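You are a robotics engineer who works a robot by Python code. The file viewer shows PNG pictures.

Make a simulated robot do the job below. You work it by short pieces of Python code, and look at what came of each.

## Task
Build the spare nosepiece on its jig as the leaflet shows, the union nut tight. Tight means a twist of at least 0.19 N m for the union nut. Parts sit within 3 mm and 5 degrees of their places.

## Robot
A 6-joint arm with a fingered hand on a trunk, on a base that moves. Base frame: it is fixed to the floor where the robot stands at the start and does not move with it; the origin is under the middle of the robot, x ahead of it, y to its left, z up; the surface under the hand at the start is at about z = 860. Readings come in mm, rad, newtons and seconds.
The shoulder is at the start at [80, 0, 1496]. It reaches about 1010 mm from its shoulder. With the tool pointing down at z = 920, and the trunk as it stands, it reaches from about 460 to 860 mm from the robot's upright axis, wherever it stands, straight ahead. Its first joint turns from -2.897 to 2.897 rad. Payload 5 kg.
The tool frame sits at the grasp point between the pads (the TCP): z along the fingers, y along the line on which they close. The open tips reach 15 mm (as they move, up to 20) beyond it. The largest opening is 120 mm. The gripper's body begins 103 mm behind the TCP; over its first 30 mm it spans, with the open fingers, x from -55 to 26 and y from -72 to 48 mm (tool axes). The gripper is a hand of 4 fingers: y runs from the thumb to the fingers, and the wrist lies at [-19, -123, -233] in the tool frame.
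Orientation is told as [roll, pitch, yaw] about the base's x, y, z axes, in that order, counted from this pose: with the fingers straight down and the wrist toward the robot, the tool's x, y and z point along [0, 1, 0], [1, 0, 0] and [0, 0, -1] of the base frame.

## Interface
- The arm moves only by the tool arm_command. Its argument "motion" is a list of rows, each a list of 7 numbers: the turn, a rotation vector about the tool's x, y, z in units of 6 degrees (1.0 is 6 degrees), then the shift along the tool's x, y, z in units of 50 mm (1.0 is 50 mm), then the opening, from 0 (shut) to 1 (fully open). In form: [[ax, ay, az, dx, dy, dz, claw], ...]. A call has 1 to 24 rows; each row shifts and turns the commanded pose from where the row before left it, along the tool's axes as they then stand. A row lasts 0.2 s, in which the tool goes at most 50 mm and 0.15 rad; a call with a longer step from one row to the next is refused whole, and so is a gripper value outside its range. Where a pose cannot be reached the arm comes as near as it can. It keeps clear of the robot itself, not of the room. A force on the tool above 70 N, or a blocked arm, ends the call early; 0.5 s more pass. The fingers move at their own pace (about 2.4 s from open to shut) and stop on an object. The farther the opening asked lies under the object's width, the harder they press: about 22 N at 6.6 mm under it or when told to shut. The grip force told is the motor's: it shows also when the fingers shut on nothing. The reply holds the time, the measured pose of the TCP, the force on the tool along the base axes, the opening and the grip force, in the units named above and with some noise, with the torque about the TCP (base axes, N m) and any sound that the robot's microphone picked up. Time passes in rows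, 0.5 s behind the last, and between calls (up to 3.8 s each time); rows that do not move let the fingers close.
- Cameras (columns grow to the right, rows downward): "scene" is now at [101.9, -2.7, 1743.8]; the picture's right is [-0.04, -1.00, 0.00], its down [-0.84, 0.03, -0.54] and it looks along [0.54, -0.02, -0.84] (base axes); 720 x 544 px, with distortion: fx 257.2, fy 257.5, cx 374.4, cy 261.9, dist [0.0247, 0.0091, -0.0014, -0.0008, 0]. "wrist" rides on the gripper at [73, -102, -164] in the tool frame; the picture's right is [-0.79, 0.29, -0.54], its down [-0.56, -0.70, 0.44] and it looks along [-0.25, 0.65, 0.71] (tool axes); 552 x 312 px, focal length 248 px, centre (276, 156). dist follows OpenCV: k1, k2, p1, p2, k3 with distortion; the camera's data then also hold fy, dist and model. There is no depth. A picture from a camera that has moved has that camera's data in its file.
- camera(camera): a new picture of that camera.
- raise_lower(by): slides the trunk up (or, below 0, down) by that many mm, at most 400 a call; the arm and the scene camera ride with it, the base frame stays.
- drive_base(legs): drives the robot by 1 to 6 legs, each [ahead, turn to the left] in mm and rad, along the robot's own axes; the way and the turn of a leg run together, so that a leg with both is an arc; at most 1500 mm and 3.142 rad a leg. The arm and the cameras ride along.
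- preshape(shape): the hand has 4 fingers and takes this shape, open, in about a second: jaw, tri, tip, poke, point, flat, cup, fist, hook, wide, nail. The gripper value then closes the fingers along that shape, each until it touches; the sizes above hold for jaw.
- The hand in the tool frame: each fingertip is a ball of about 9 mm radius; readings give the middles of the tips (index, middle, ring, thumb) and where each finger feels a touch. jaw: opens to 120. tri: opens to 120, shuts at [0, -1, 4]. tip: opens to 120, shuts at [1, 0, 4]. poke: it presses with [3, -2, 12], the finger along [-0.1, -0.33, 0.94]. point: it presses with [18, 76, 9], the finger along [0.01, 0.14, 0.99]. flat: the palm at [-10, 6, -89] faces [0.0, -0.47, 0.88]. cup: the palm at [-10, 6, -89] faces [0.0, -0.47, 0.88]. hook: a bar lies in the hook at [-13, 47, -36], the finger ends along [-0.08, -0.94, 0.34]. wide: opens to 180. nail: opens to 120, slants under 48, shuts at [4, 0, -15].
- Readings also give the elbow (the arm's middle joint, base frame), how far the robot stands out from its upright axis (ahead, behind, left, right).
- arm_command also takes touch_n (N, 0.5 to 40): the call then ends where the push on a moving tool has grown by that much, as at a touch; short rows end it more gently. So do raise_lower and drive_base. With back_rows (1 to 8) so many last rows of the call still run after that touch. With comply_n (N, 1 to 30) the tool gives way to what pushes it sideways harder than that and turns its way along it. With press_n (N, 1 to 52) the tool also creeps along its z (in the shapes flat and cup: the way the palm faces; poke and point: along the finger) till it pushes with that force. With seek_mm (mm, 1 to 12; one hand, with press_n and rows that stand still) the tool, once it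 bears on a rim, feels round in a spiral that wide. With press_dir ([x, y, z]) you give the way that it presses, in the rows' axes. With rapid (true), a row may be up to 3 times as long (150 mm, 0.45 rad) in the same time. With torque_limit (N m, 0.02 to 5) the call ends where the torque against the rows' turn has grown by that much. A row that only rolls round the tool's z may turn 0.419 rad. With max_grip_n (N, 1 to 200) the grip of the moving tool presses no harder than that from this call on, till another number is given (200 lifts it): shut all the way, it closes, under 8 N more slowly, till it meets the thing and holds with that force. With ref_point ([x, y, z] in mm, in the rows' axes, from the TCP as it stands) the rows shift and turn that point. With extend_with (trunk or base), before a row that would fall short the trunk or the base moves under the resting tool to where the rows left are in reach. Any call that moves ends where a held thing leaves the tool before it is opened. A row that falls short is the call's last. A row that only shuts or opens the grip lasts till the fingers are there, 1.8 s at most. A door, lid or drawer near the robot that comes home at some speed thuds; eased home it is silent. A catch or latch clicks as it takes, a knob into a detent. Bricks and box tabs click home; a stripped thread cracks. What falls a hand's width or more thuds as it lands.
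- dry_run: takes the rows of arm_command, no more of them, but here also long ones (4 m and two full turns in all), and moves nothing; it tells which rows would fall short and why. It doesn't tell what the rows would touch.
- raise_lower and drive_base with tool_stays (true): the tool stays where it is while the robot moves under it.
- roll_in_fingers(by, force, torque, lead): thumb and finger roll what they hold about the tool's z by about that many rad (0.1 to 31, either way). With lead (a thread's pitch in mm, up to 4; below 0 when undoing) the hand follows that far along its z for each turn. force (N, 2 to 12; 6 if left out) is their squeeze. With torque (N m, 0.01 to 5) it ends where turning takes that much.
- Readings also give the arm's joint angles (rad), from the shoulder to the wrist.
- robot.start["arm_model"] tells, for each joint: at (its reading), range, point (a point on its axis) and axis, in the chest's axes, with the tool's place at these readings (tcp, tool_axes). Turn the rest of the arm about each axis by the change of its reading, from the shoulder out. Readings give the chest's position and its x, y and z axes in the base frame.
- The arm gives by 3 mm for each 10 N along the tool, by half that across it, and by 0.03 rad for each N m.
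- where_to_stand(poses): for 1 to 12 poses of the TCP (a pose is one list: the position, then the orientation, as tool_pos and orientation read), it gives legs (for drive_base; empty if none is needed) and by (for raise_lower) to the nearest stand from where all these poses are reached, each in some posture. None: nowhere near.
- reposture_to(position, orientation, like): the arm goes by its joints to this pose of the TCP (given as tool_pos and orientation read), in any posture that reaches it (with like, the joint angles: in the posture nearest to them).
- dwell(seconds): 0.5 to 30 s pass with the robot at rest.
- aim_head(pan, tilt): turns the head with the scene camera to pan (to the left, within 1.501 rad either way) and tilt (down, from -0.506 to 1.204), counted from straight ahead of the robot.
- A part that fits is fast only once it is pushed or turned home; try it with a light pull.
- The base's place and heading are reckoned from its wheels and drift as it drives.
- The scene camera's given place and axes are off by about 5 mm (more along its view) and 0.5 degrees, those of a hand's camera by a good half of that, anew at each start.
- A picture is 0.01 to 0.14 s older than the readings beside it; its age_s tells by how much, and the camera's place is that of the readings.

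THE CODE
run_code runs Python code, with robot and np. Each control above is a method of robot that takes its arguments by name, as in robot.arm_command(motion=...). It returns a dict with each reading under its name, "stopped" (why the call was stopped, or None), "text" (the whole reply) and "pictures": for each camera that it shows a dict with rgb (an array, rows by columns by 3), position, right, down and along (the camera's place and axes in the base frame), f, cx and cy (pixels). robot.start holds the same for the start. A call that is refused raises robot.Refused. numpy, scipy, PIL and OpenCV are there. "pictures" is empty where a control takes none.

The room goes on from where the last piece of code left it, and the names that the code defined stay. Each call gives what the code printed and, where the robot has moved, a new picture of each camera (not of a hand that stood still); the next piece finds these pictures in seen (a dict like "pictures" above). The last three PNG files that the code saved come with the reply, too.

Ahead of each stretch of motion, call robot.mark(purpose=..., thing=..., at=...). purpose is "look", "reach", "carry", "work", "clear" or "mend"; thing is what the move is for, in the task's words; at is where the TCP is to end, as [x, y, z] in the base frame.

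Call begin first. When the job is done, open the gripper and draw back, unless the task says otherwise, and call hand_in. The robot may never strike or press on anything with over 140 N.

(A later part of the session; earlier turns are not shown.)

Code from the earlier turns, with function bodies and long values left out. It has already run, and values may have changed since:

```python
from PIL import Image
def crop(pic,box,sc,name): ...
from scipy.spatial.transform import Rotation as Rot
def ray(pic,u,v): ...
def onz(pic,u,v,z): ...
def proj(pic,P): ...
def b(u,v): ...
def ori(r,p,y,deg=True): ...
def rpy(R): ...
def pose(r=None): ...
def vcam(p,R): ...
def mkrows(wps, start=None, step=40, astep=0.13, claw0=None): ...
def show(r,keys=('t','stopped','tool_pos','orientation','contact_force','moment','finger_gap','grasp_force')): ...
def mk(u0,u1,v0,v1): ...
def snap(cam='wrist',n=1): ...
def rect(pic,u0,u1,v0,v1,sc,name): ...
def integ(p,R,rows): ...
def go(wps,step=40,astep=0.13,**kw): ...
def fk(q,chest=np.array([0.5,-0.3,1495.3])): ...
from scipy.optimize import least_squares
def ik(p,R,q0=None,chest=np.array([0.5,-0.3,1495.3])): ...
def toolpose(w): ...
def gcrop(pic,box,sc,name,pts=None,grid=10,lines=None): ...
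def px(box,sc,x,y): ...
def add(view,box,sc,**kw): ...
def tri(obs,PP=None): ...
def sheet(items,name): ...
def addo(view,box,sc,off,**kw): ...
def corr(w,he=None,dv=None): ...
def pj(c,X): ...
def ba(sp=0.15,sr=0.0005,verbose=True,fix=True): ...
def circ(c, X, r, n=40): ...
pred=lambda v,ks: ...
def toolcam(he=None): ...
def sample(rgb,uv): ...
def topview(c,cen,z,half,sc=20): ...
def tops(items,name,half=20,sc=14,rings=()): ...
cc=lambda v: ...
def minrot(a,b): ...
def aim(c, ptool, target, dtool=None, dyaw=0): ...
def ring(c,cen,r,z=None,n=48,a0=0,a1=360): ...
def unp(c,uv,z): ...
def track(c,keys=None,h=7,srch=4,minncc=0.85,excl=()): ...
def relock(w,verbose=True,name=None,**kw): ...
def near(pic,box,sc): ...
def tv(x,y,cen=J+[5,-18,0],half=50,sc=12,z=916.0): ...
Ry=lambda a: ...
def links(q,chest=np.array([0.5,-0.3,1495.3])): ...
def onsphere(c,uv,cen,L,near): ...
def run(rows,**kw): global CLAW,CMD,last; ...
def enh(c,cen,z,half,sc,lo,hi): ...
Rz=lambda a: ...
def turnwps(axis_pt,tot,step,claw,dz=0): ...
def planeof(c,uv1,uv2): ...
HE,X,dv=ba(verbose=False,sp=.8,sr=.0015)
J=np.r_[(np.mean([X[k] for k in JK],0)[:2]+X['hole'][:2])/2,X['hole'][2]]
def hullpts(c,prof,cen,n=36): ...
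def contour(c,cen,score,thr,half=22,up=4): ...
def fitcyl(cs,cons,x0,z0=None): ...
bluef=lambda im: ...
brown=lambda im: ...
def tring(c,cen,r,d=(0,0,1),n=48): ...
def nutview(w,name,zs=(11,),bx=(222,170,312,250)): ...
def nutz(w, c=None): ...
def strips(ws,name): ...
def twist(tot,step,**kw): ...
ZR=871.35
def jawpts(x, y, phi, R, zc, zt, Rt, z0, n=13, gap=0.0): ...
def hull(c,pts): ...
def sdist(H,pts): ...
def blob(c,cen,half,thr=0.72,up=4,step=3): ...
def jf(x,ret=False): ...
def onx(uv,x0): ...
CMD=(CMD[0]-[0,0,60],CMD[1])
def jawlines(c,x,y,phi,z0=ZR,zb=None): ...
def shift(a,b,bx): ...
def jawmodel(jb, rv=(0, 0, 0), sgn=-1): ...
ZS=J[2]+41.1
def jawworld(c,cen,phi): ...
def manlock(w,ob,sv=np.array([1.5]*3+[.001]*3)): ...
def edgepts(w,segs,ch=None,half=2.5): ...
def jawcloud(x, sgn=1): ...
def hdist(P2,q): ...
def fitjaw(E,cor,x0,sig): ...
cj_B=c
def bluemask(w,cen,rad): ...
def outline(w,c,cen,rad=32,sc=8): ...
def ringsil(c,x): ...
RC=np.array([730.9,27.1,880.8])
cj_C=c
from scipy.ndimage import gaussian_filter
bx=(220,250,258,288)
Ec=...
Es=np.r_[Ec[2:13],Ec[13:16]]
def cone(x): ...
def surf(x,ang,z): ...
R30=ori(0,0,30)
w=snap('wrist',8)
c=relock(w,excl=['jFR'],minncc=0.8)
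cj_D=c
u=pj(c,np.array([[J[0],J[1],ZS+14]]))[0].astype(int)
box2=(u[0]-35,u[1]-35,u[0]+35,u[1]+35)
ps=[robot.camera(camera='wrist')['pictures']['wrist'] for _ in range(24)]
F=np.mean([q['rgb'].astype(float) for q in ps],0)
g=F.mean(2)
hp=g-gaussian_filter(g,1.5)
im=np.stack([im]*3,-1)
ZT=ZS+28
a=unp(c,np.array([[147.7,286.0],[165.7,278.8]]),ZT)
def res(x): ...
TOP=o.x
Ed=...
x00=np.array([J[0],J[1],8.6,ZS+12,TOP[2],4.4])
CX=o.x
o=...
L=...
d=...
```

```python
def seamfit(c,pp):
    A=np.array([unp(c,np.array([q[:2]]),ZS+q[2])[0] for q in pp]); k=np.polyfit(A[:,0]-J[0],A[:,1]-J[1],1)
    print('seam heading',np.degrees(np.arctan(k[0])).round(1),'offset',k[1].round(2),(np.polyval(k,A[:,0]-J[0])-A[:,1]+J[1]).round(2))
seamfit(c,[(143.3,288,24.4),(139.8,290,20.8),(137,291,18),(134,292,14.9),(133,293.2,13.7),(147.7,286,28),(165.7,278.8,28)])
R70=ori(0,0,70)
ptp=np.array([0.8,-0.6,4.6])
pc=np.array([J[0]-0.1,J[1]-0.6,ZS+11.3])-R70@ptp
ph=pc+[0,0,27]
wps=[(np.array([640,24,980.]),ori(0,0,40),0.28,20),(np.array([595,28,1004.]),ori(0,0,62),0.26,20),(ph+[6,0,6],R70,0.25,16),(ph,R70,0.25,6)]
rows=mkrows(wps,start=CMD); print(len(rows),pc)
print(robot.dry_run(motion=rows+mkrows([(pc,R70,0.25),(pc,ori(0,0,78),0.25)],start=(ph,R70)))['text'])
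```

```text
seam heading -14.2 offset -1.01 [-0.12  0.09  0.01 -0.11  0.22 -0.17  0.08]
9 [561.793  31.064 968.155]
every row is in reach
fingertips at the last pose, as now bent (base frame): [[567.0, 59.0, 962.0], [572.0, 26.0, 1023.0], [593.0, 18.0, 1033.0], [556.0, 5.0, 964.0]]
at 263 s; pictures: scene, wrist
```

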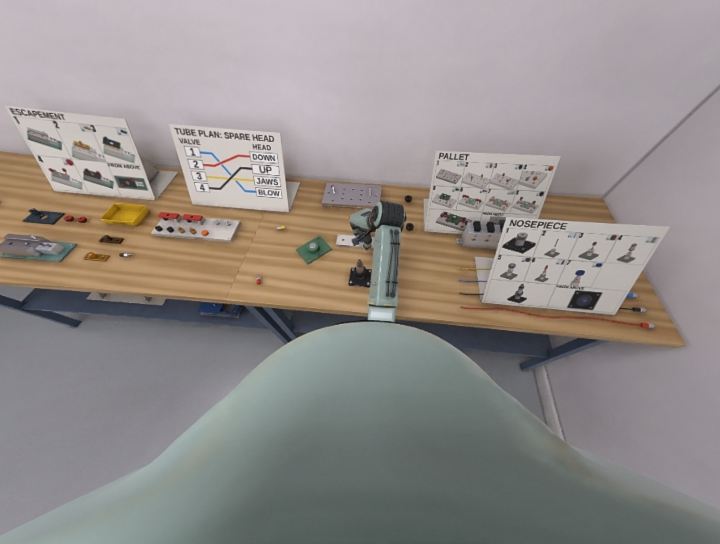

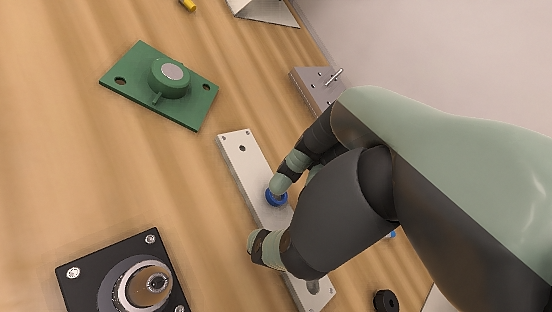

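```python
robot.mark(purpose='mend',thing='jaws',at=[float(x) for x in pc])
r=run(rows); show(r)
w=snap('wrist',6); c=relock(w,excl=['jFR'],minncc=0.8)
print(c['tp'],np.degrees(rpy(c['tR'])),CMD[0])
u=pj(c,np.array([[J[0],J[1],ZS+12]]))[0].astype(int); box2=(u[0]-30,u[1]-27,u[0]+35,u[1]+25)
CY=np.array([J[0]-0.1,J[1]-0.7,8.6,ZS+11.7,ZS+28,4.4])
gcrop(w,box2,14,'b.png',lines=[hdist(cone(CY),Es)[1],ring(c,J,12.9,ZS)])
```

```text
{'t': 265.3, 'stopped': None, 'tool_pos': [562.9, 31.9, 996.5], 'orientation': [0.0, -0.001, 1.214], 'contact_force': [-0.9, -0.8, -0.6], 'moment': [0.0, 0.0, 0.01], 'finger_gap': 32.0, 'grasp_force': 0.1}
relock 3 [-0.139  0.542  0.348] [0.121 0.065 0.721] rms 0.18 {'jNL': [-0.0, -0.1], 'jNR': [0.2, 0.1]}
[560.831  33.741 996.379] [-0.018  0.    69.516] [561.793  31.064 995.155]
at 265 s; pictures: scene, wrist, b.png
```

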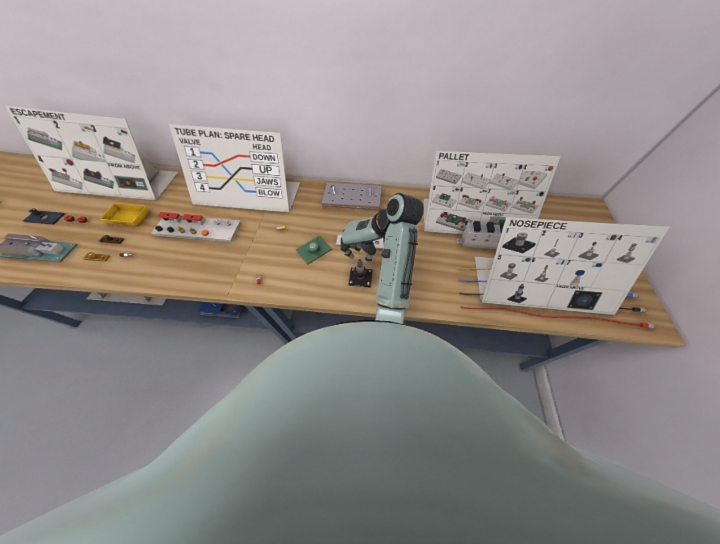

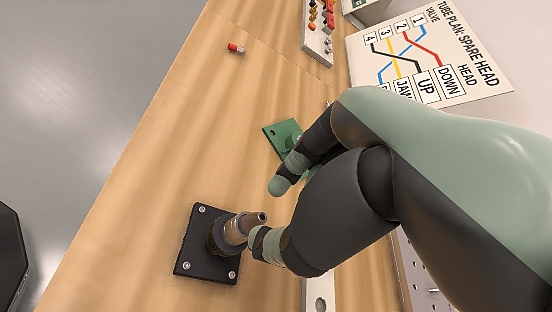

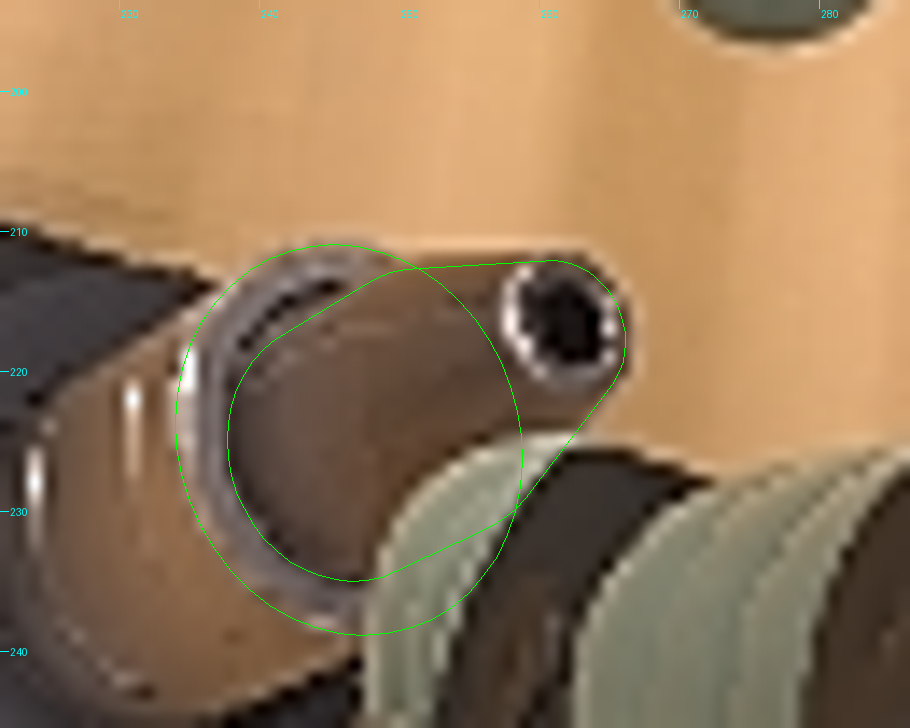

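```python
CC=np.array([J[0]-0.1,J[1]-0.3,ZS+11.3])
p,R=aim(c,ptp,CC,dtool=(0,0,1),dyaw=0.5); print(p)
r=go([(p+[0,0,14],R,0.23,7),(p+[0,0,4],R,0.21,5),(p,R,0.2,2)],touch_n=3)
w=snap('wrist',6); c=relock(w,excl=['jFR'],minncc=0.8)
print(c['tp'],np.degrees(rpy(c['tR'])),CMD[0],r['fingertips'])
print('axis in tool',c['tR'].T@(CC-c['tp']))
box2=(235,185,300,240)
gcrop(w,box2,14,'b.png',lines=[hdist(cone(CY+[0,0.4,0,0,0,0]),Es)[1],ring(c,J,12.9,ZS)])
```

```text
[562.755  28.688 966.931]
{'t': 267.0, 'stopped': None, 'tool_pos': [564.0, 30.7, 964.7], 'orientation': [0.001, -0.002, 1.221], 'contact_force': [0.0, -0.6, 0.3], 'moment': [-0.01, -0.01, -0.02], 'finger_gap': 26.5, 'grasp_force': 0.0}
relock 4 [0.599 0.188 0.134] [-0.141  0.062  0.21 ] rms 0.18 {'jNL': [0.1, -0.2], 'jNR': [0.1, 0.1]}
[562.166  31.049 965.552] [ 0.128 -0.084 70.121] [562.755  28.688 966.931] [[1.0, 20.9, 4.8], [-12.0, -4.1, -56.0], [-32.7, -7.8, -64.5], [0.4, -21.6, 2.9]]
axis in tool [ 1.254 -0.432  1.999]
at 267 s; pictures: scene, wrist, b.png
```

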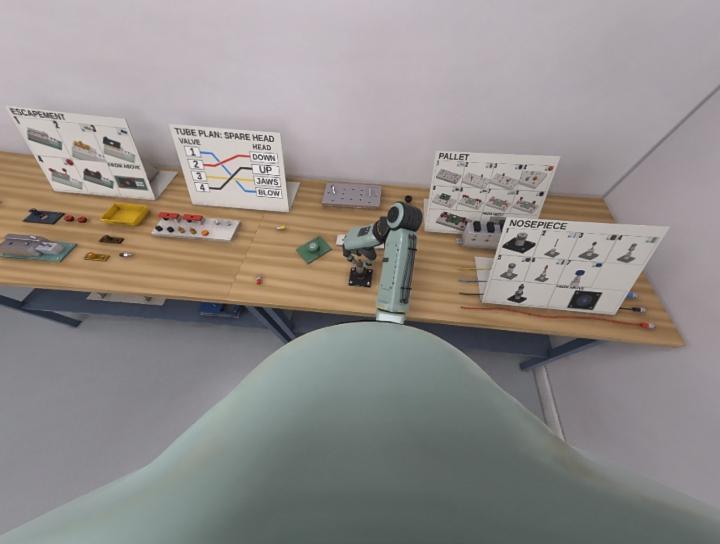

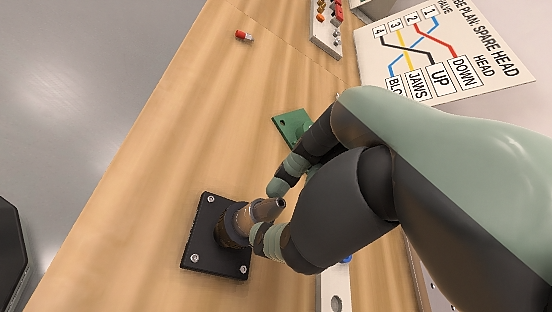

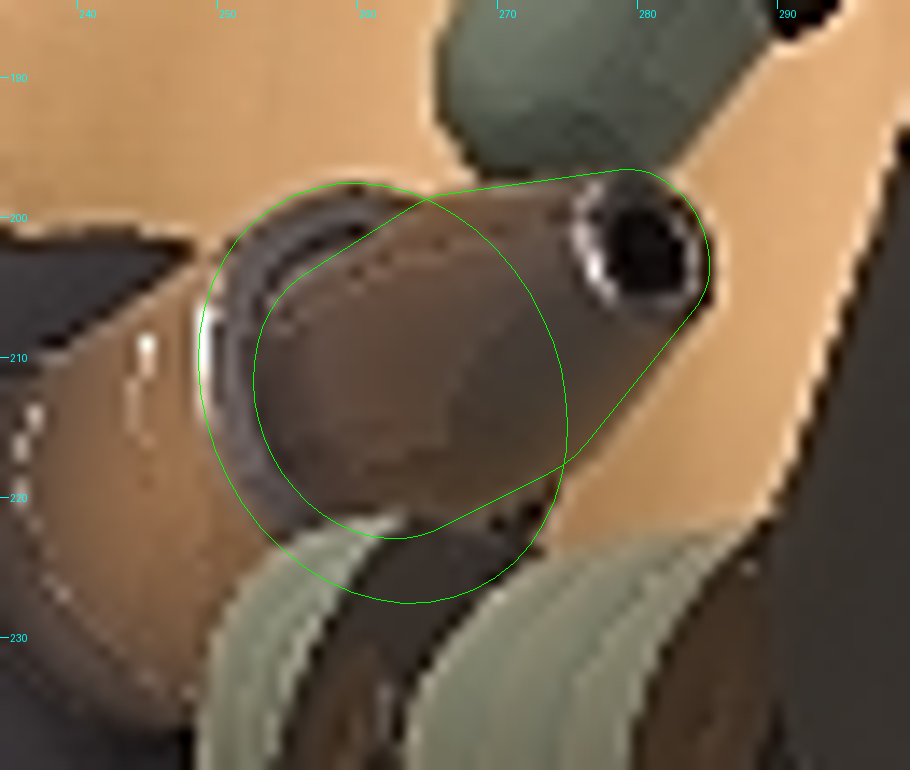

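```python
def avgpic(n=16):
    ps=[robot.camera(camera='wrist')['pictures']['wrist'] for _ in range(n)]
    p=dict(ps[-1]); p['F']=np.mean([q['rgb'].astype(float) for q in ps],0); p['rgb']=p['F'].round().astype(np.uint8)
    for k in('position','right','down','along'): p[k]=np.mean([q[k] for q in ps],0)
    return p
def hpim(F,k=18):
    g=F.mean(2); hp=g-gaussian_filter(g,1.5); return np.stack([np.clip(128+hp*k,0,255).astype(np.uint8)]*3,-1)
T0=avgpic(); cT0=c
p=CMD[0]+CMD[1]@np.array([0.3,0,-1.5])
r=go([(p,None,0.19),(p,None,0.17),(p,None,0.14),(p,None,0.0)],max_grip_n=4); print(r['fingertips'],r.get('touch'))
T1=avgpic(); cT1=relock(T1,excl=['jFR'],minncc=0.8); c=cT1
print(c['tp'],np.degrees(rpy(c['tR'])))
bx=(248,190,290,222)
def seamlines(c,x,angs): return [pj(c,np.array([surf(x,a,z) for z in np.linspace(ZS,x[4],20)])) for a in angs]
CY2=CY+[0,0.4,0,0,0,0]
ims=[gcrop(hpim(T_['F']),bx,14,None,lines=seamlines(c_,CY2,(156.5,176.5))) for T_,c_ in((T0,cT0),(T1,cT1))]+[gcrop(T_,bx,14,None) for T_ in(T0,T1)]
def quad(ims,name):
    W,H=ims[0].size; S=Image.new('RGB',(2*W,H*((len(ims)+1)//2)))
    for i,im in enumerate(ims): S.paste(im,((i%2)*W,(i//2)*H))
    S.save(name)
quad(ims,'a.png')
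```

```text
{'t': 273.1, 'stopped': None, 'tool_pos': [563.4, 30.6, 966.9], 'orientation': [0.001, -0.002, 1.221], 'contact_force': [0.6, -0.2, -0.5], 'moment': [-0.03, 0.0, 0.03], 'finger_gap': 15.3, 'grasp_force': 4.1}
[[1.6, 14.5, 5.0], [-10.1, -3.7, -63.9], [-32.9, -6.1, -74.0], [-0.6, -17.1, 3.2]] [[0.6, 8.1, 5.1], None, None, [1.0, -7.4, 3.3]]
relock 3 [1.349 0.831 0.835] [ 0.159 -0.101  0.163] rms 0.07 {'jNL': [0.1, -0.1], 'jNR': [0.1, 0.1]}
[562.435  32.    967.961] [ 0.124 -0.052 70.146]
at 276 s; pictures: scene, wrist, a.png
```

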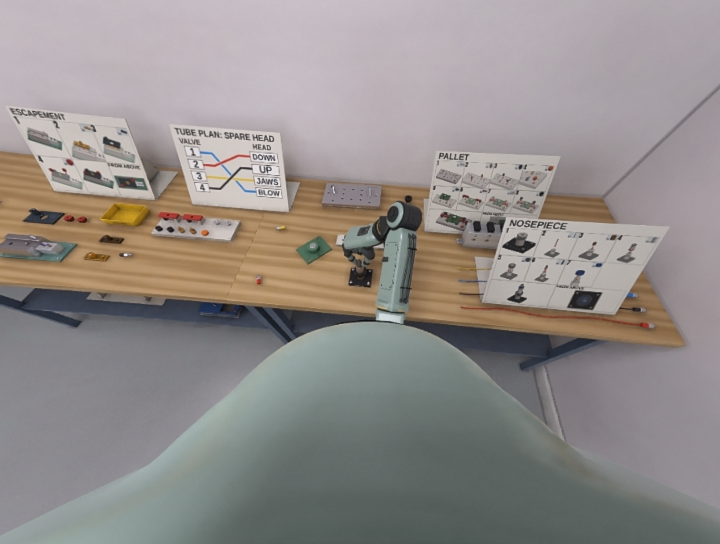

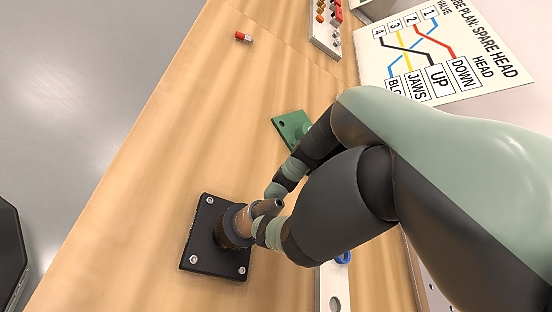

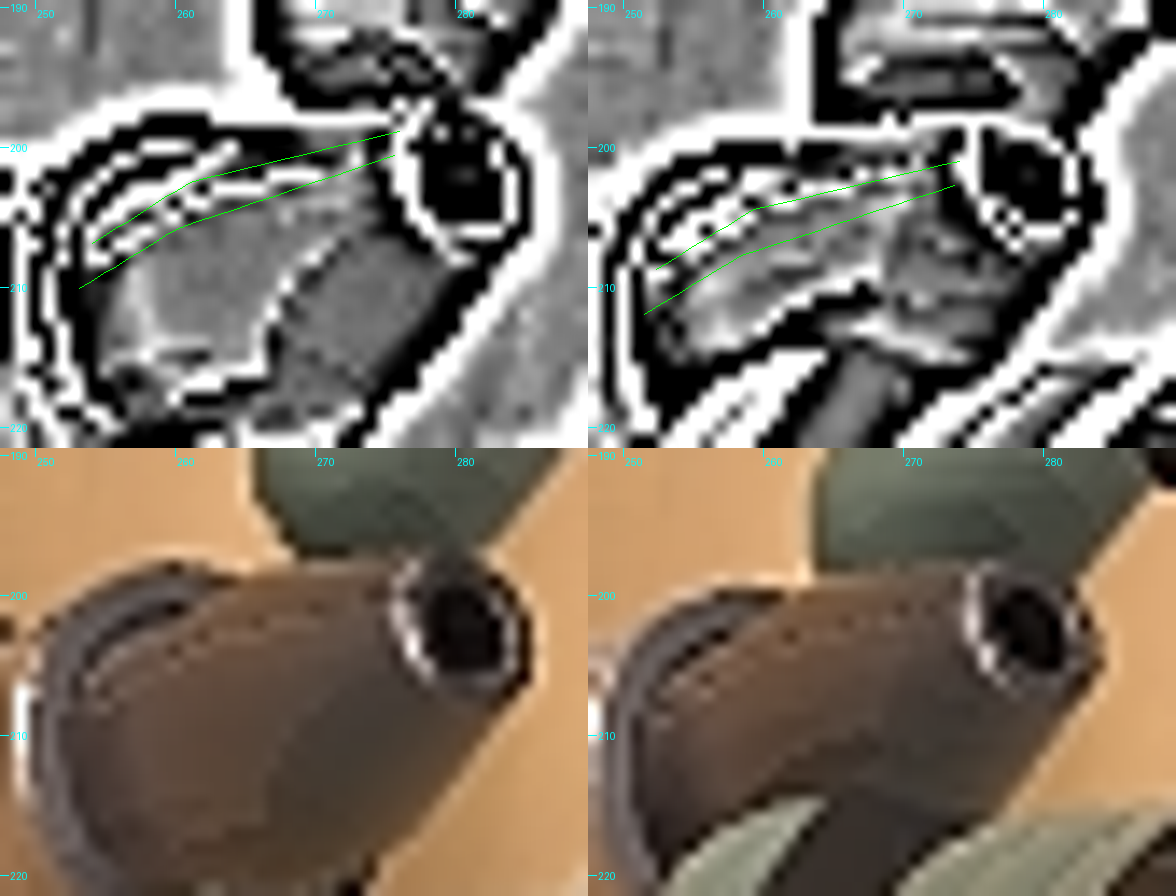

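```python
Qz=Rot.from_euler('z',6.2,degrees=True).as_matrix()
ax=CMD[0]+CMD[1]@np.array([0.8,-0.5,0]); Rn=Qz@CMD[1]; pn=ax-Rn@np.array([0.8,-0.5,0])+np.array([-0.1,-0.4,-0.4])
r=go([(pn,Rn,0.0)],astep=0.04); print(r['fingertips'],r.get('touch'))
T2=avgpic(8); cT2=relock(T2,excl=['jFR'],minncc=0.8); c=cT2
print(c['tp'],np.degrees(rpy(c['tR'])))
ims=[gcrop(hpim(T_['F']),bx,14,None,lines=seamlines(c_,CY2,(162.5,182.5))) for T_,c_ in((T1,cT1),(T2,cT2))]+[gcrop(T_,bx,14,None) for T_ in(T1,T2)]
quad(ims,'a.png')
```

```text
{'t': 278.6, 'stopped': None, 'tool_pos': [563.6, 30.4, 967.0], 'orientation': [-0.002, -0.002, 1.331], 'contact_force': [0.2, 0.3, 1.1], 'moment': [-0.02, 0.01, -0.01], 'finger_gap': 15.3, 'grasp_force': 4.1}
[[1.6, 14.5, 5.0], [-10.1, -3.7, -63.9], [-32.9, -6.1, -74.0], [-0.6, -17.1, 3.2]] [[0.2, 7.8, 5.1], None, None, [0.5, -7.8, 3.0]]
relock 2 [0.085 0.481 0.26 ] [ 0.073 -0.002  0.092] rms 0.11 {'jNL': [-0.1, -0.1], 'jNR': [0.1, 0.1]}
[561.845  30.734 968.435] [ 0.055 -0.154 76.21 ]
at 280 s; pictures: scene, wrist, a.png
```

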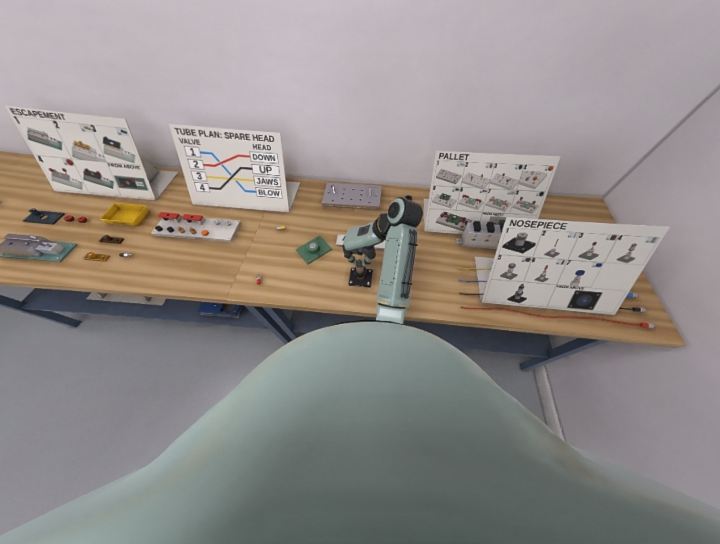

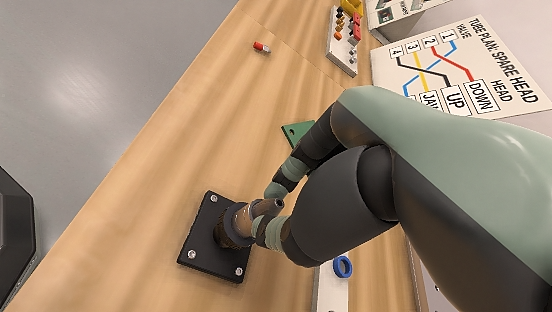

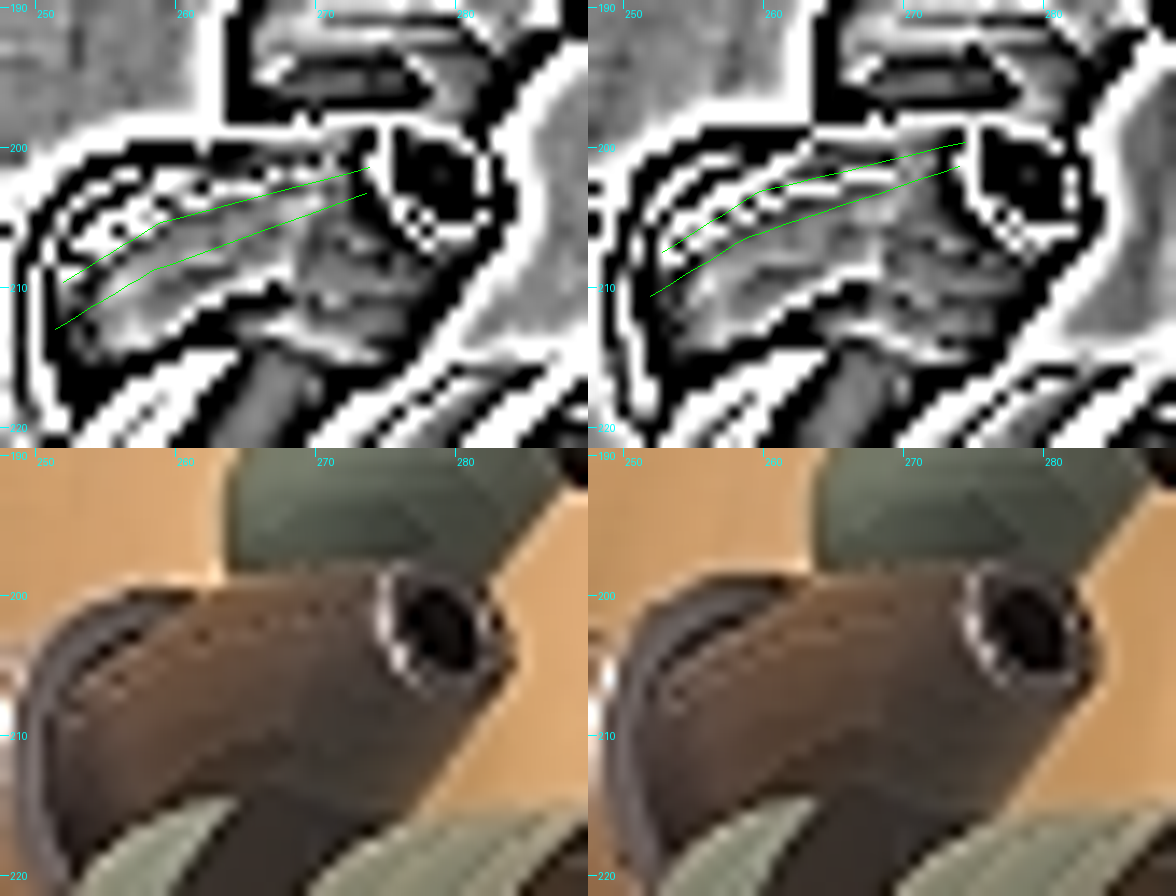

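```python
p0=CMD[0].copy()
robot.mark(purpose='clear',thing='jaws',at=[float(p0[0]),float(p0[1]),float(p0[2]+32)])
r=go([(p0,None,0.1),(p0,None,0.15),(p0+[0,0,0.3],None,0.2),(p0+[0,0,1.0],None,0.23),(p0+[0,0,9],None,0.25,4),(p0+[0,0,32],None,0.27,12)])
robot.mark(purpose='reach',thing='blue ring',at=[731.0,27.0,886.0])
r=go([(np.array([590,28,1003.]),ori(0,0,64),0.28,20),(np.array([632,25,986.]),ori(0,0,42),0.3,20),(np.array([660,22,950.]),R30,0.3,20)])
TD=avgpic(16); c=relock(TD,excl=['jFR'],minncc=0.8); cTD=c
print(c['tp'],np.degrees(rpy(c['tR'])),CMD[0],c['position']-[J[0],J[1],ZS])
box2=(115,247,185,312)
gcrop(hpim(TD['F']),box2,14,'b.png'); gcrop(TD,box2,14,'a.png')
```

```text
{'t': 282.8, 'stopped': None, 'tool_pos': [562.8, 31.4, 997.4], 'orientation': [-0.002, 0.001, 1.327], 'contact_force': [-0.1, 0.0, 0.9], 'moment': [-0.02, -0.01, 0.03], 'finger_gap': 32.2, 'grasp_force': 0.1}
{'t': 284.8, 'stopped': None, 'tool_pos': [660.3, 23.6, 945.9], 'orientation': [0.0, -0.003, 0.514], 'contact_force': [0.1, -1.0, 0.5], 'moment': [-0.02, 0.02, -0.01], 'finger_gap': 35.7, 'grasp_force': 0.0}
relock 18 [ 0.351 -0.579  0.242] [0.197 0.132 1.181] rms 0.23 {'jFL': [0.1, 0.4], 'jNL': [0.1, 0.0], 'cFL': [0.5, -0.2]}
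[659.623  24.462 945.472] [ 0.048 -0.144 29.629] [660.  22. 950.] [-25.093   6.358 156.841]
at 285 s; pictures: scene, wrist, b.png, a.png
```

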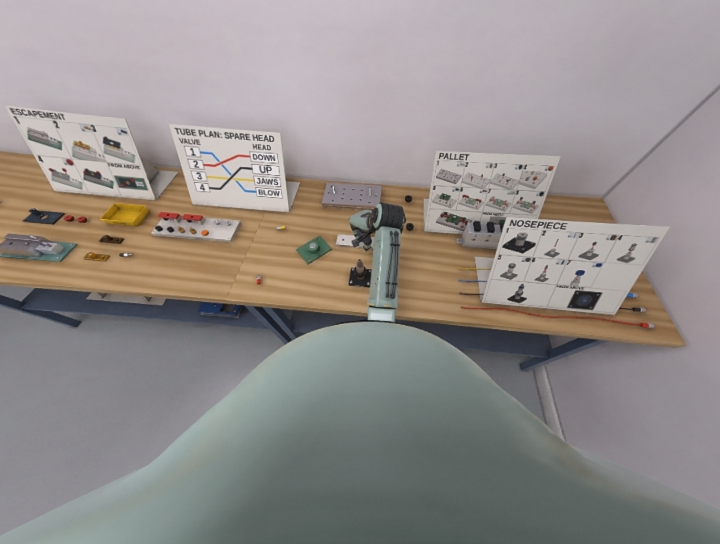

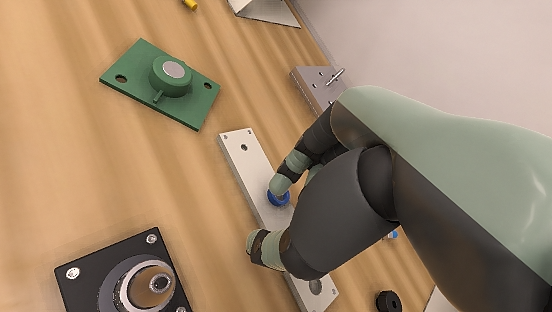

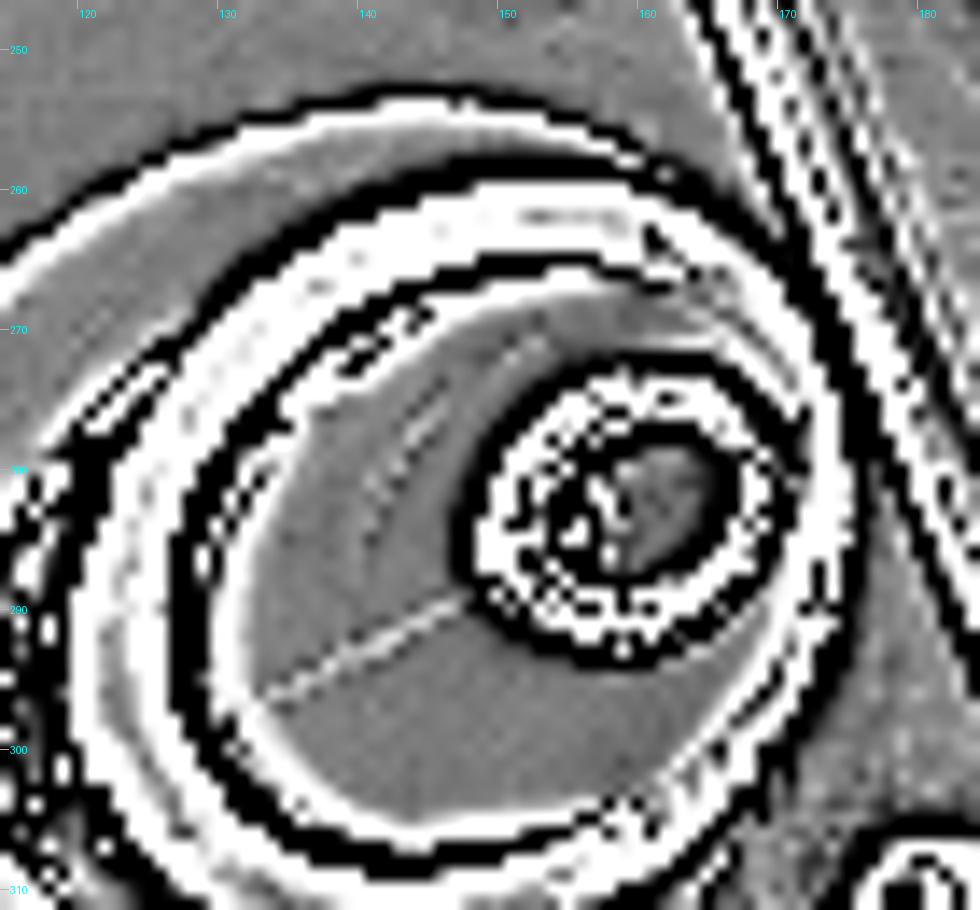

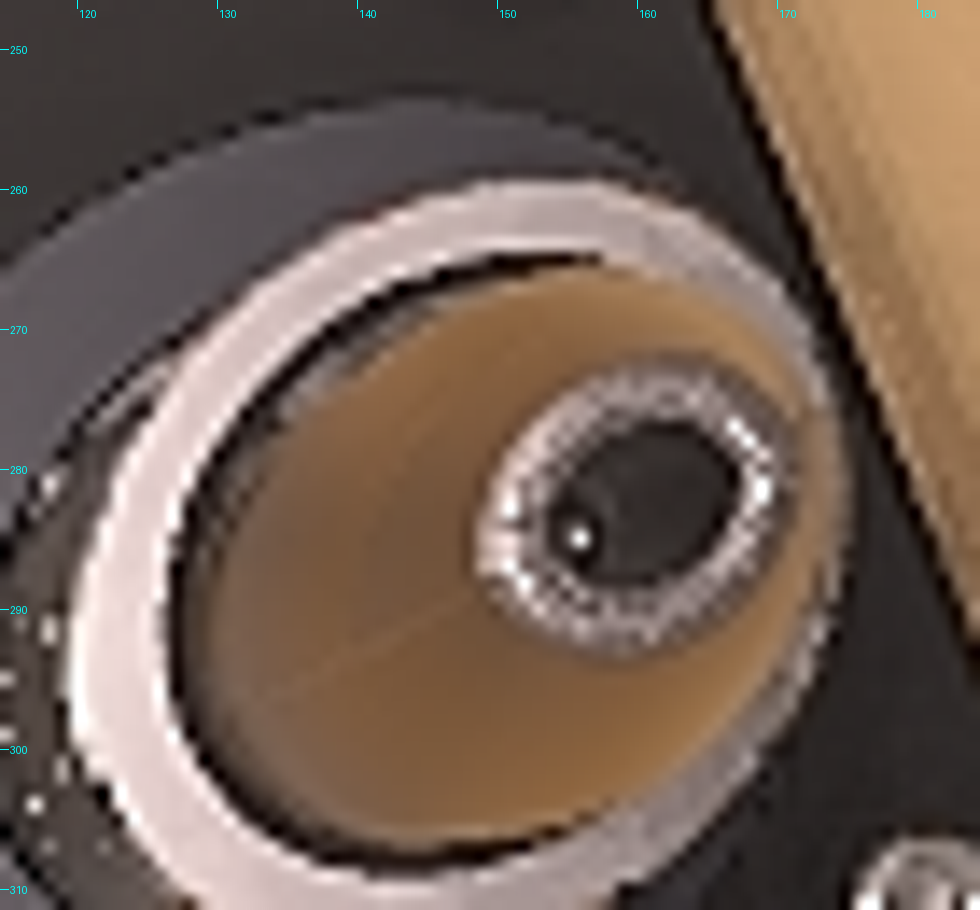

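```python
g=TD['F'].mean(2); hp=g-gaussian_filter(g,1.5)
pp=[]
for u in range(134,148,2):
    v0=296.2+(u-134)*(289.2-296.2)/13; vs=np.arange(int(round(v0))-1,int(round(v0))+2); wv=np.clip(hp[vs,u],0,None); pp.append((u,(vs*wv).sum()/wv.sum()))
print(np.round(pp,1).tolist())
top=unp(c,np.array([[160.2,282.5]]),ZS+28)[0]; print(top-[J[0],J[1],ZS])
CZ=np.array([top[0],top[1],8.7,ZS+11.7,ZS+28,4.4]); out=[]
for q in pp:
    o=least_squares(lambda a:pj(c,np.array([surf(CZ,a[0],a[1])]))[0]-q,[172,ZS+14]); out.append((q[0],q[1],o.x[1]-ZS)); print(round(o.x[0]-180,1),round(o.x[1]-ZS,1))
seamfit(c,out+[(160.2,282.5,28)])
```

```text
[[134.0, 296.0], [136.0, 295.4], [138.0, 294.2], [140.0, 293.3], [142.0, 292.4], [144.0, 291.0], [146.0, 290.0]]
[-0.321 -0.721 28.   ]
-7.9 12.3
-6.9 14.4
-7.3 16.5
-7.1 18.5
-6.8 20.5
-8.4 22.7
-8.6 24.6
seam heading -7.2 offset -0.73 [-0.07  0.08  0.02  0.05  0.08 -0.09 -0.09  0.03]
at 285 s; pictures: none, as the robot has not moved
```

```python
ptr=np.array([0.8,-0.5,4.4])
p,R=aim(c,ptr,RC+[0,0,16],dtool=(0,0,1),dyaw=0); print(p)
r=go([(p+[-25,-2,14],R,0.3,20),(p+[-4,0,3],R,0.3,12),(p,R,0.3,5)])
w=snap('wrist',6); c=relock(w,excl=['jFR'],minncc=0.8)
print(c['tp'],np.degrees(rpy(c['tR'])),CMD[0],r['fingertips'])
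print('ring in tool',c['tR'].T@(RC-c['tp']))
u=pj(c,np.array([RC]))[0].astype(int); box2=(u[0]-35,u[1]-35,u[0]+40,u[1]+35)
gcrop(w,box2,13,'b.png',lines=[ring(c,RC,13),ring(c,RC,13,ZR),ring(c,RC,9.1)])
```

```text
[732.107  24.19  905.728]
{'t': 286.3, 'stopped': None, 'tool_pos': [733.6, 22.8, 899.2], 'orientation': [-0.001, -0.004, 0.509], 'contact_force': [-0.2, -0.2, -0.1], 'moment': [-0.01, -0.01, -0.01], 'finger_gap': 35.7, 'grasp_force': 0.1}
relock 11 [ 0.265 -0.791  1.079] [ 0.034 -0.056  0.294] rms 0.61 {'cFL': [0.0, -0.1], 'g2': [-1.3, -1.3], 'g3': [-0.4, -2.0]}
[733.363  24.188 899.312] [ 0.199 -0.044 29.201] [732.107  24.19  905.728] [[0.1, 26.5, 4.9], [-12.5, -4.2, -56.1], [-32.8, -8.6, -65.0], [-0.6, -28.4, 2.6]]
ring in tool [ 3.679 -0.744 18.524]
at 286 s; pictures: scene, wrist, b.png
```

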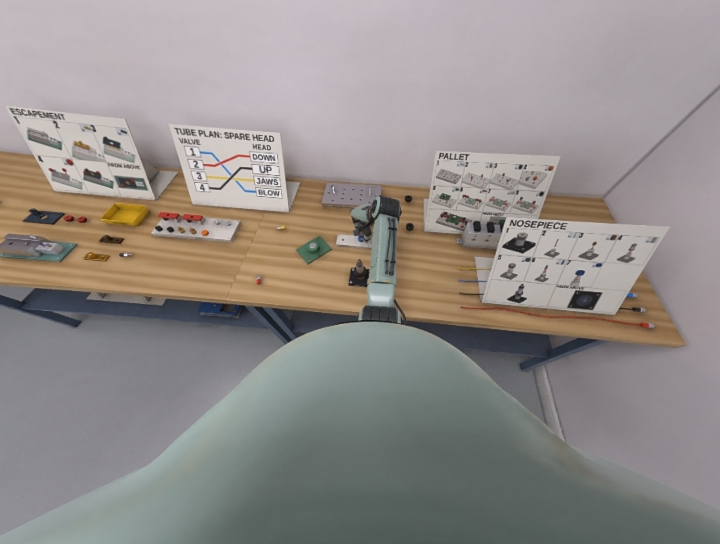

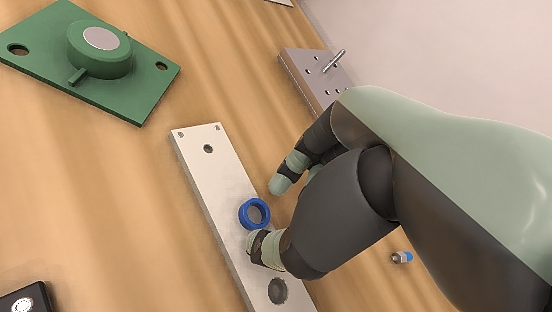

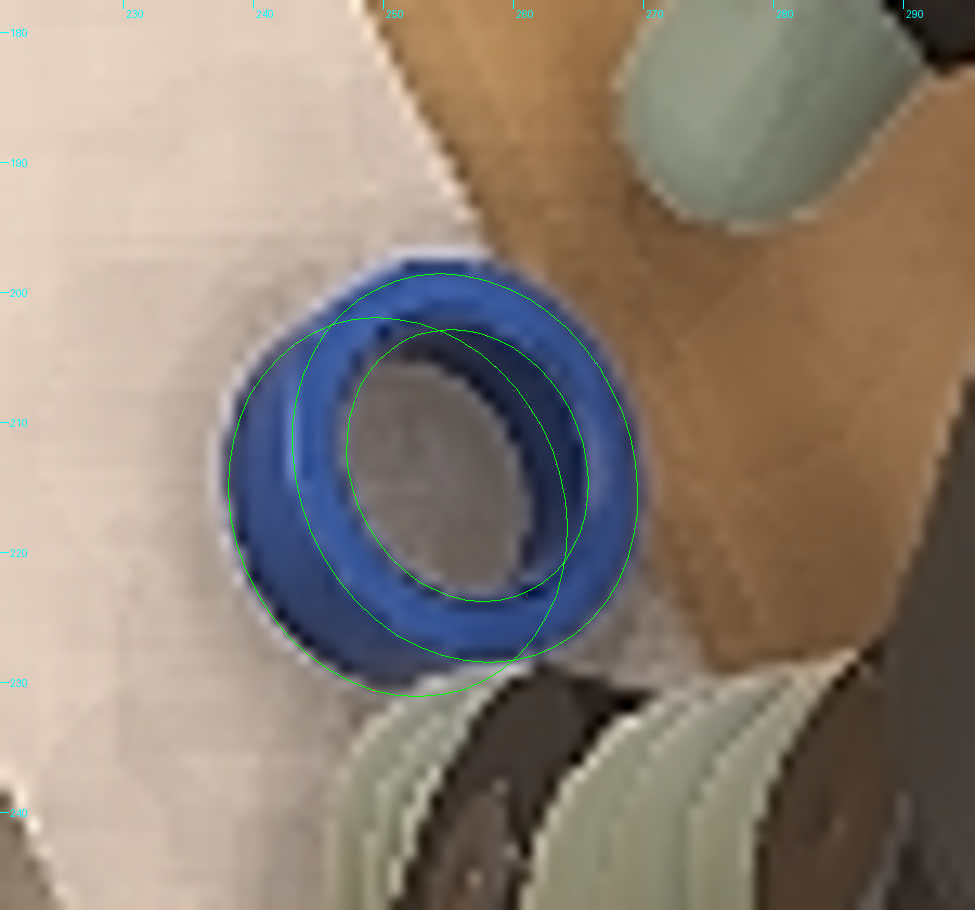

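```python
d=c['tR']@np.array([3.4,0.5,0]); p0=CMD[0]+d*[1,1,0]
r=go([(p0+[0,0,-4],None,0.29,3),(p0+[0,0,-11],None,0.28,2.5),(p0+[0,0,-17],None,0.28,0.8)],touch_n=1.8); print(r['fingertips'],r.get('touch'))
w=snap('wrist',6); c=relock(w,excl=['jFR'],minncc=0.8)
print(c['tp'],np.degrees(rpy(c['tR'])),CMD[0])
print('ring in tool',c['tR'].T@(RC-c['tp']))
u=pj(c,np.array([RC]))[0].astype(int); box2=(u[0]-35,u[1]-35,u[0]+40,u[1]+35)
gcrop(w,box2,13,'b.png',lines=[ring(c,RC,13.3),ring(c,RC,13.3,ZR),ring(c,RC,9.1)])
```

```text
stopped in row 12: the force on the tool changed by as much as was asked; the commanded pose now lies on the row's line, as far along as the tool got
{'t': 289.3, 'stopped': "stopped in row 12: the force on the tool changed by as much as was asked; the commanded pose now lies on the row's line, as far along as the tool got", 'tool_pos': [732.3, 26.8, 885.4], 'orientation': [-0.001, -0.004, 0.509], 'contact_force': [-0.2, 1.1, 0.5], 'moment': [0.01, 0.04, 0.0], 'finger_gap': 34.1, 'grasp_force': 0.0}
[[0.5, 25.8, 4.8], [-12.5, -4.2, -56.1], [-32.8, -8.6, -65.0], [-0.3, -26.6, 2.9]] [None, None, None, [4.5, -30.6, 14.7]]
relock 11 [ 0.522 -0.419 -0.626] [0.011 0.951 1.942] rms 0.97 {'cFL': [0.2, 0.0], 'g2': [-1.7, -3.1], 'g3': [-2.7, -0.9]}
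[732.046  27.81  886.559] [ 0.    -0.086 29.198] [730.885  27.402 889.478]
ring in tool [-0.061 -1.355  5.757]
at 289 s; pictures: scene, wrist, b.png
```

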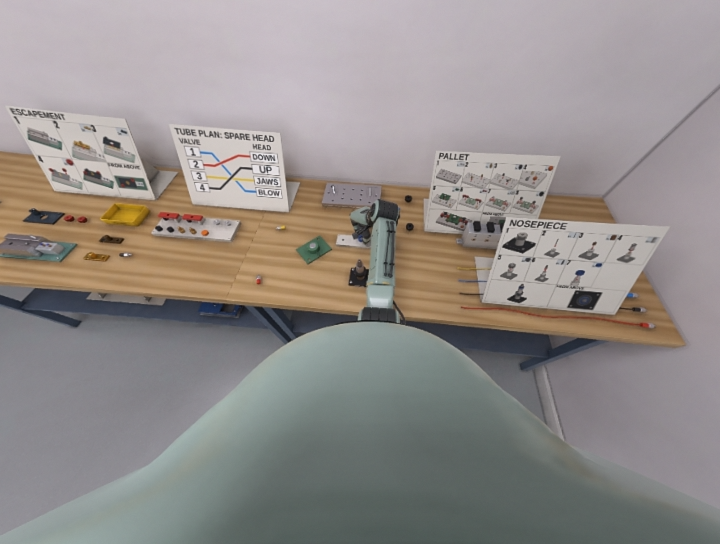

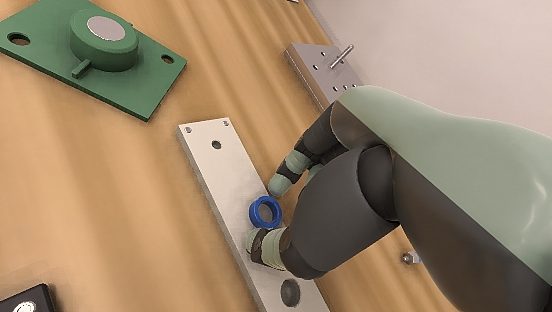

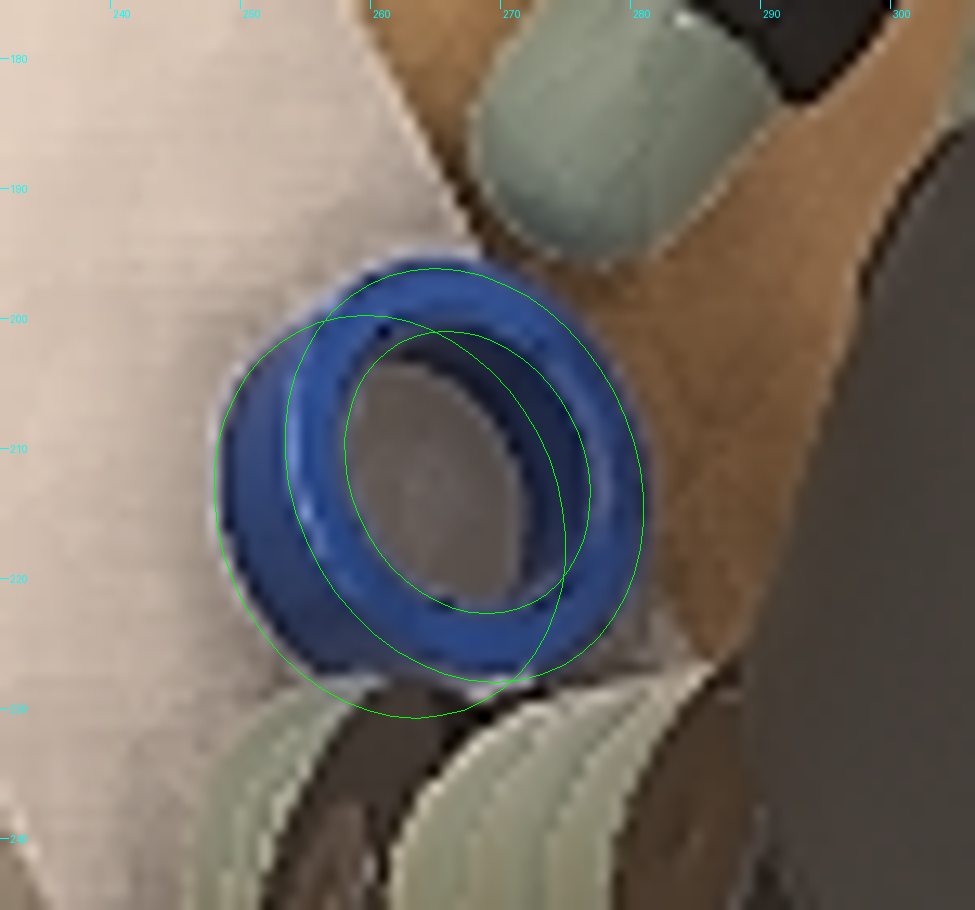

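```python
Pr_before=w; cr_before=c
p=CMD[0]+CMD[1]@np.array([-0.6,0,0.0])
r=go([(p,None,0.26),(p,None,0.23),(p,None,0.2),(p,None,0.0)],max_grip_n=4); print(r['text'])
w=snap('wrist',6)
gcrop(w,box2,13,'b.png',lines=[ring(c,RC,13.3),ring(c,RC,13.3,ZR),ring(c,RC,9.1)])
```

```text
{'t': 290.8, 'stopped': None, 'tool_pos': [732.3, 26.9, 885.5], 'orientation': [-0.001, -0.006, 0.509], 'contact_force': [0.0, 0.1, 1.3], 'moment': [-0.01, 0.0, 0.01], 'finger_gap': 26.2, 'grasp_force': 4.0}
t: 290.8
tool_pos: [732.3, 26.9, 885.5]
orientation: [-0.001, -0.006, 0.509]
contact_force: [0.0, 0.1, 1.3]
mean force: [-0.01, 0.06, 0.77]
moment: [-0.01, 0.0, 0.01]
finger_gap: 26.2
grasp_force: 4.0
shape: tip
fingertips: [[0.2, 20.0, 4.2], [-11.0, -3.1, -64.9], [-33.6, -6.8, -74.0], [0.2, -22.2, 2.7]]
touch: [[-0.2, 12.1, 6.5], -, -, [1.5, -14.2, 5.7]]
joint angles: [0.089, 0.461, 0.0, 1.312, 0.368, -1.236, -0.623]
elbow: [293.7, -18.4, 1088.2]
joints allow a turn about the tool's z of: [2.269, -1.047]
trunk travel left (down, up): [-715.0, 125.0]
robot x, y, heading: [0.1, -1.3, -0.001]
stands out: [796.0, 296.0, 338.0, 338.0]
chest position: [0.3, -0.8, 1436.3]
chest axes: [[1.0, 0.0, 0.0], [0.0, 1.0, 0.0], [0.0, 0.0, 1.0]]
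head pan, tilt: [-0.04, 0.998]
at 291 s; pictures: scene, wrist, b.png
```

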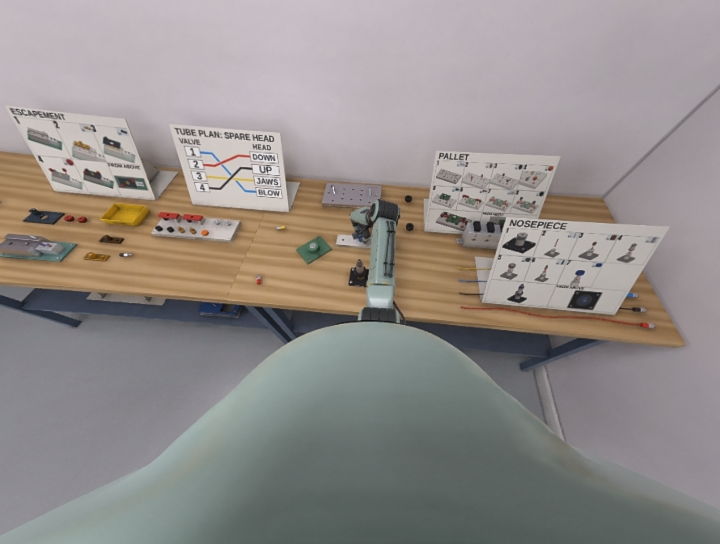

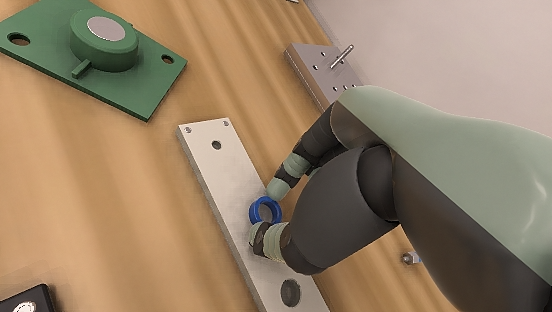

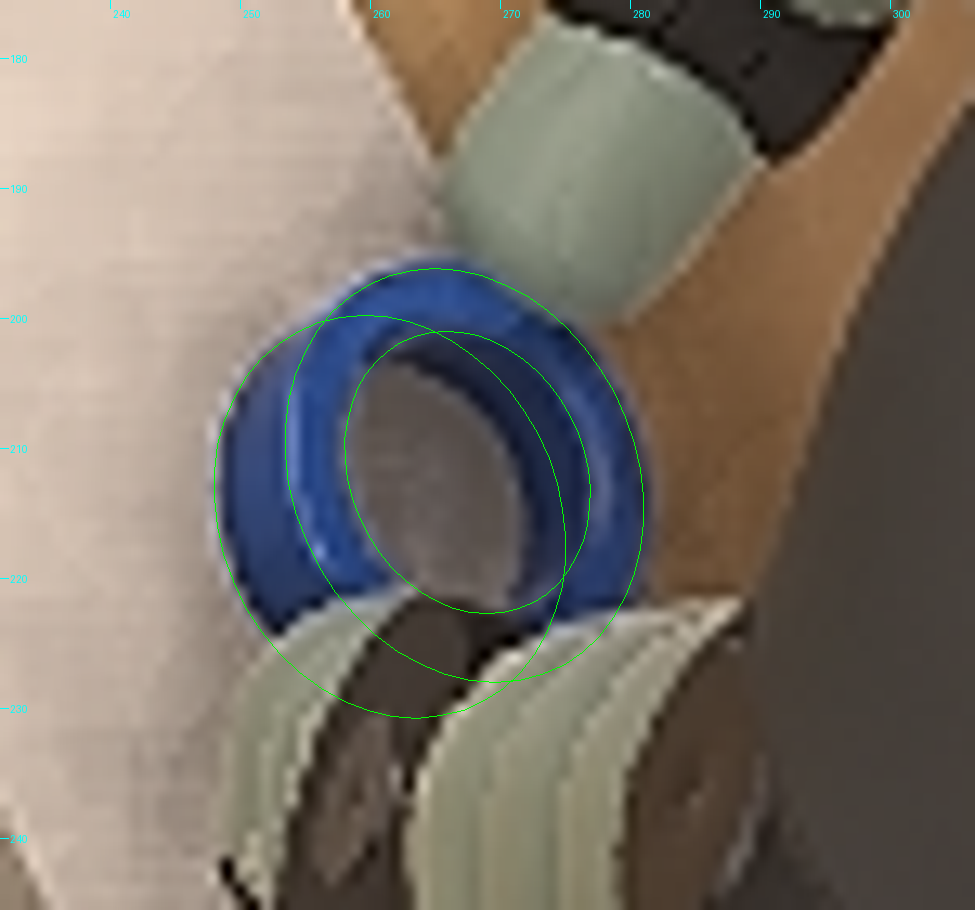

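```python
Pr_grip=w
robot.mark(purpose='carry',thing='blue ring',at=[561.0,31.0,967.0])
r=go([(CMD[0]+[0,0,6],None,0.0,2)]); print(r['fingertips'],r.get('touch'))
w=snap('wrist',6)
gcrop(w,box2,13,'b.png',lines=[ring(c,RC,13.3),ring(c,RC,13.3,ZR),ring(c,RC,9.1)])
print(shift(Pr_grip,w,(252,200,278,220)))
```

```text
{'t': 291.6, 'stopped': None, 'tool_pos': [732.4, 26.2, 891.8], 'orientation': [-0.001, -0.006, 0.509], 'contact_force': [-0.5, 0.6, -0.5], 'moment': [-0.02, -0.01, 0.02], 'finger_gap': 25.5, 'grasp_force': 3.9}
[[0.2, 20.0, 4.2], [-11.0, -3.1, -64.9], [-33.6, -6.8, -74.0], [0.2, -22.2, 2.7]] [[0.3, 13.1, 7.1], None, None, [0.8, -14.7, 7.7]]
(0.88, array([-0.24 ,  0.316]))
at 292 s; pictures: scene, wrist, b.png
```

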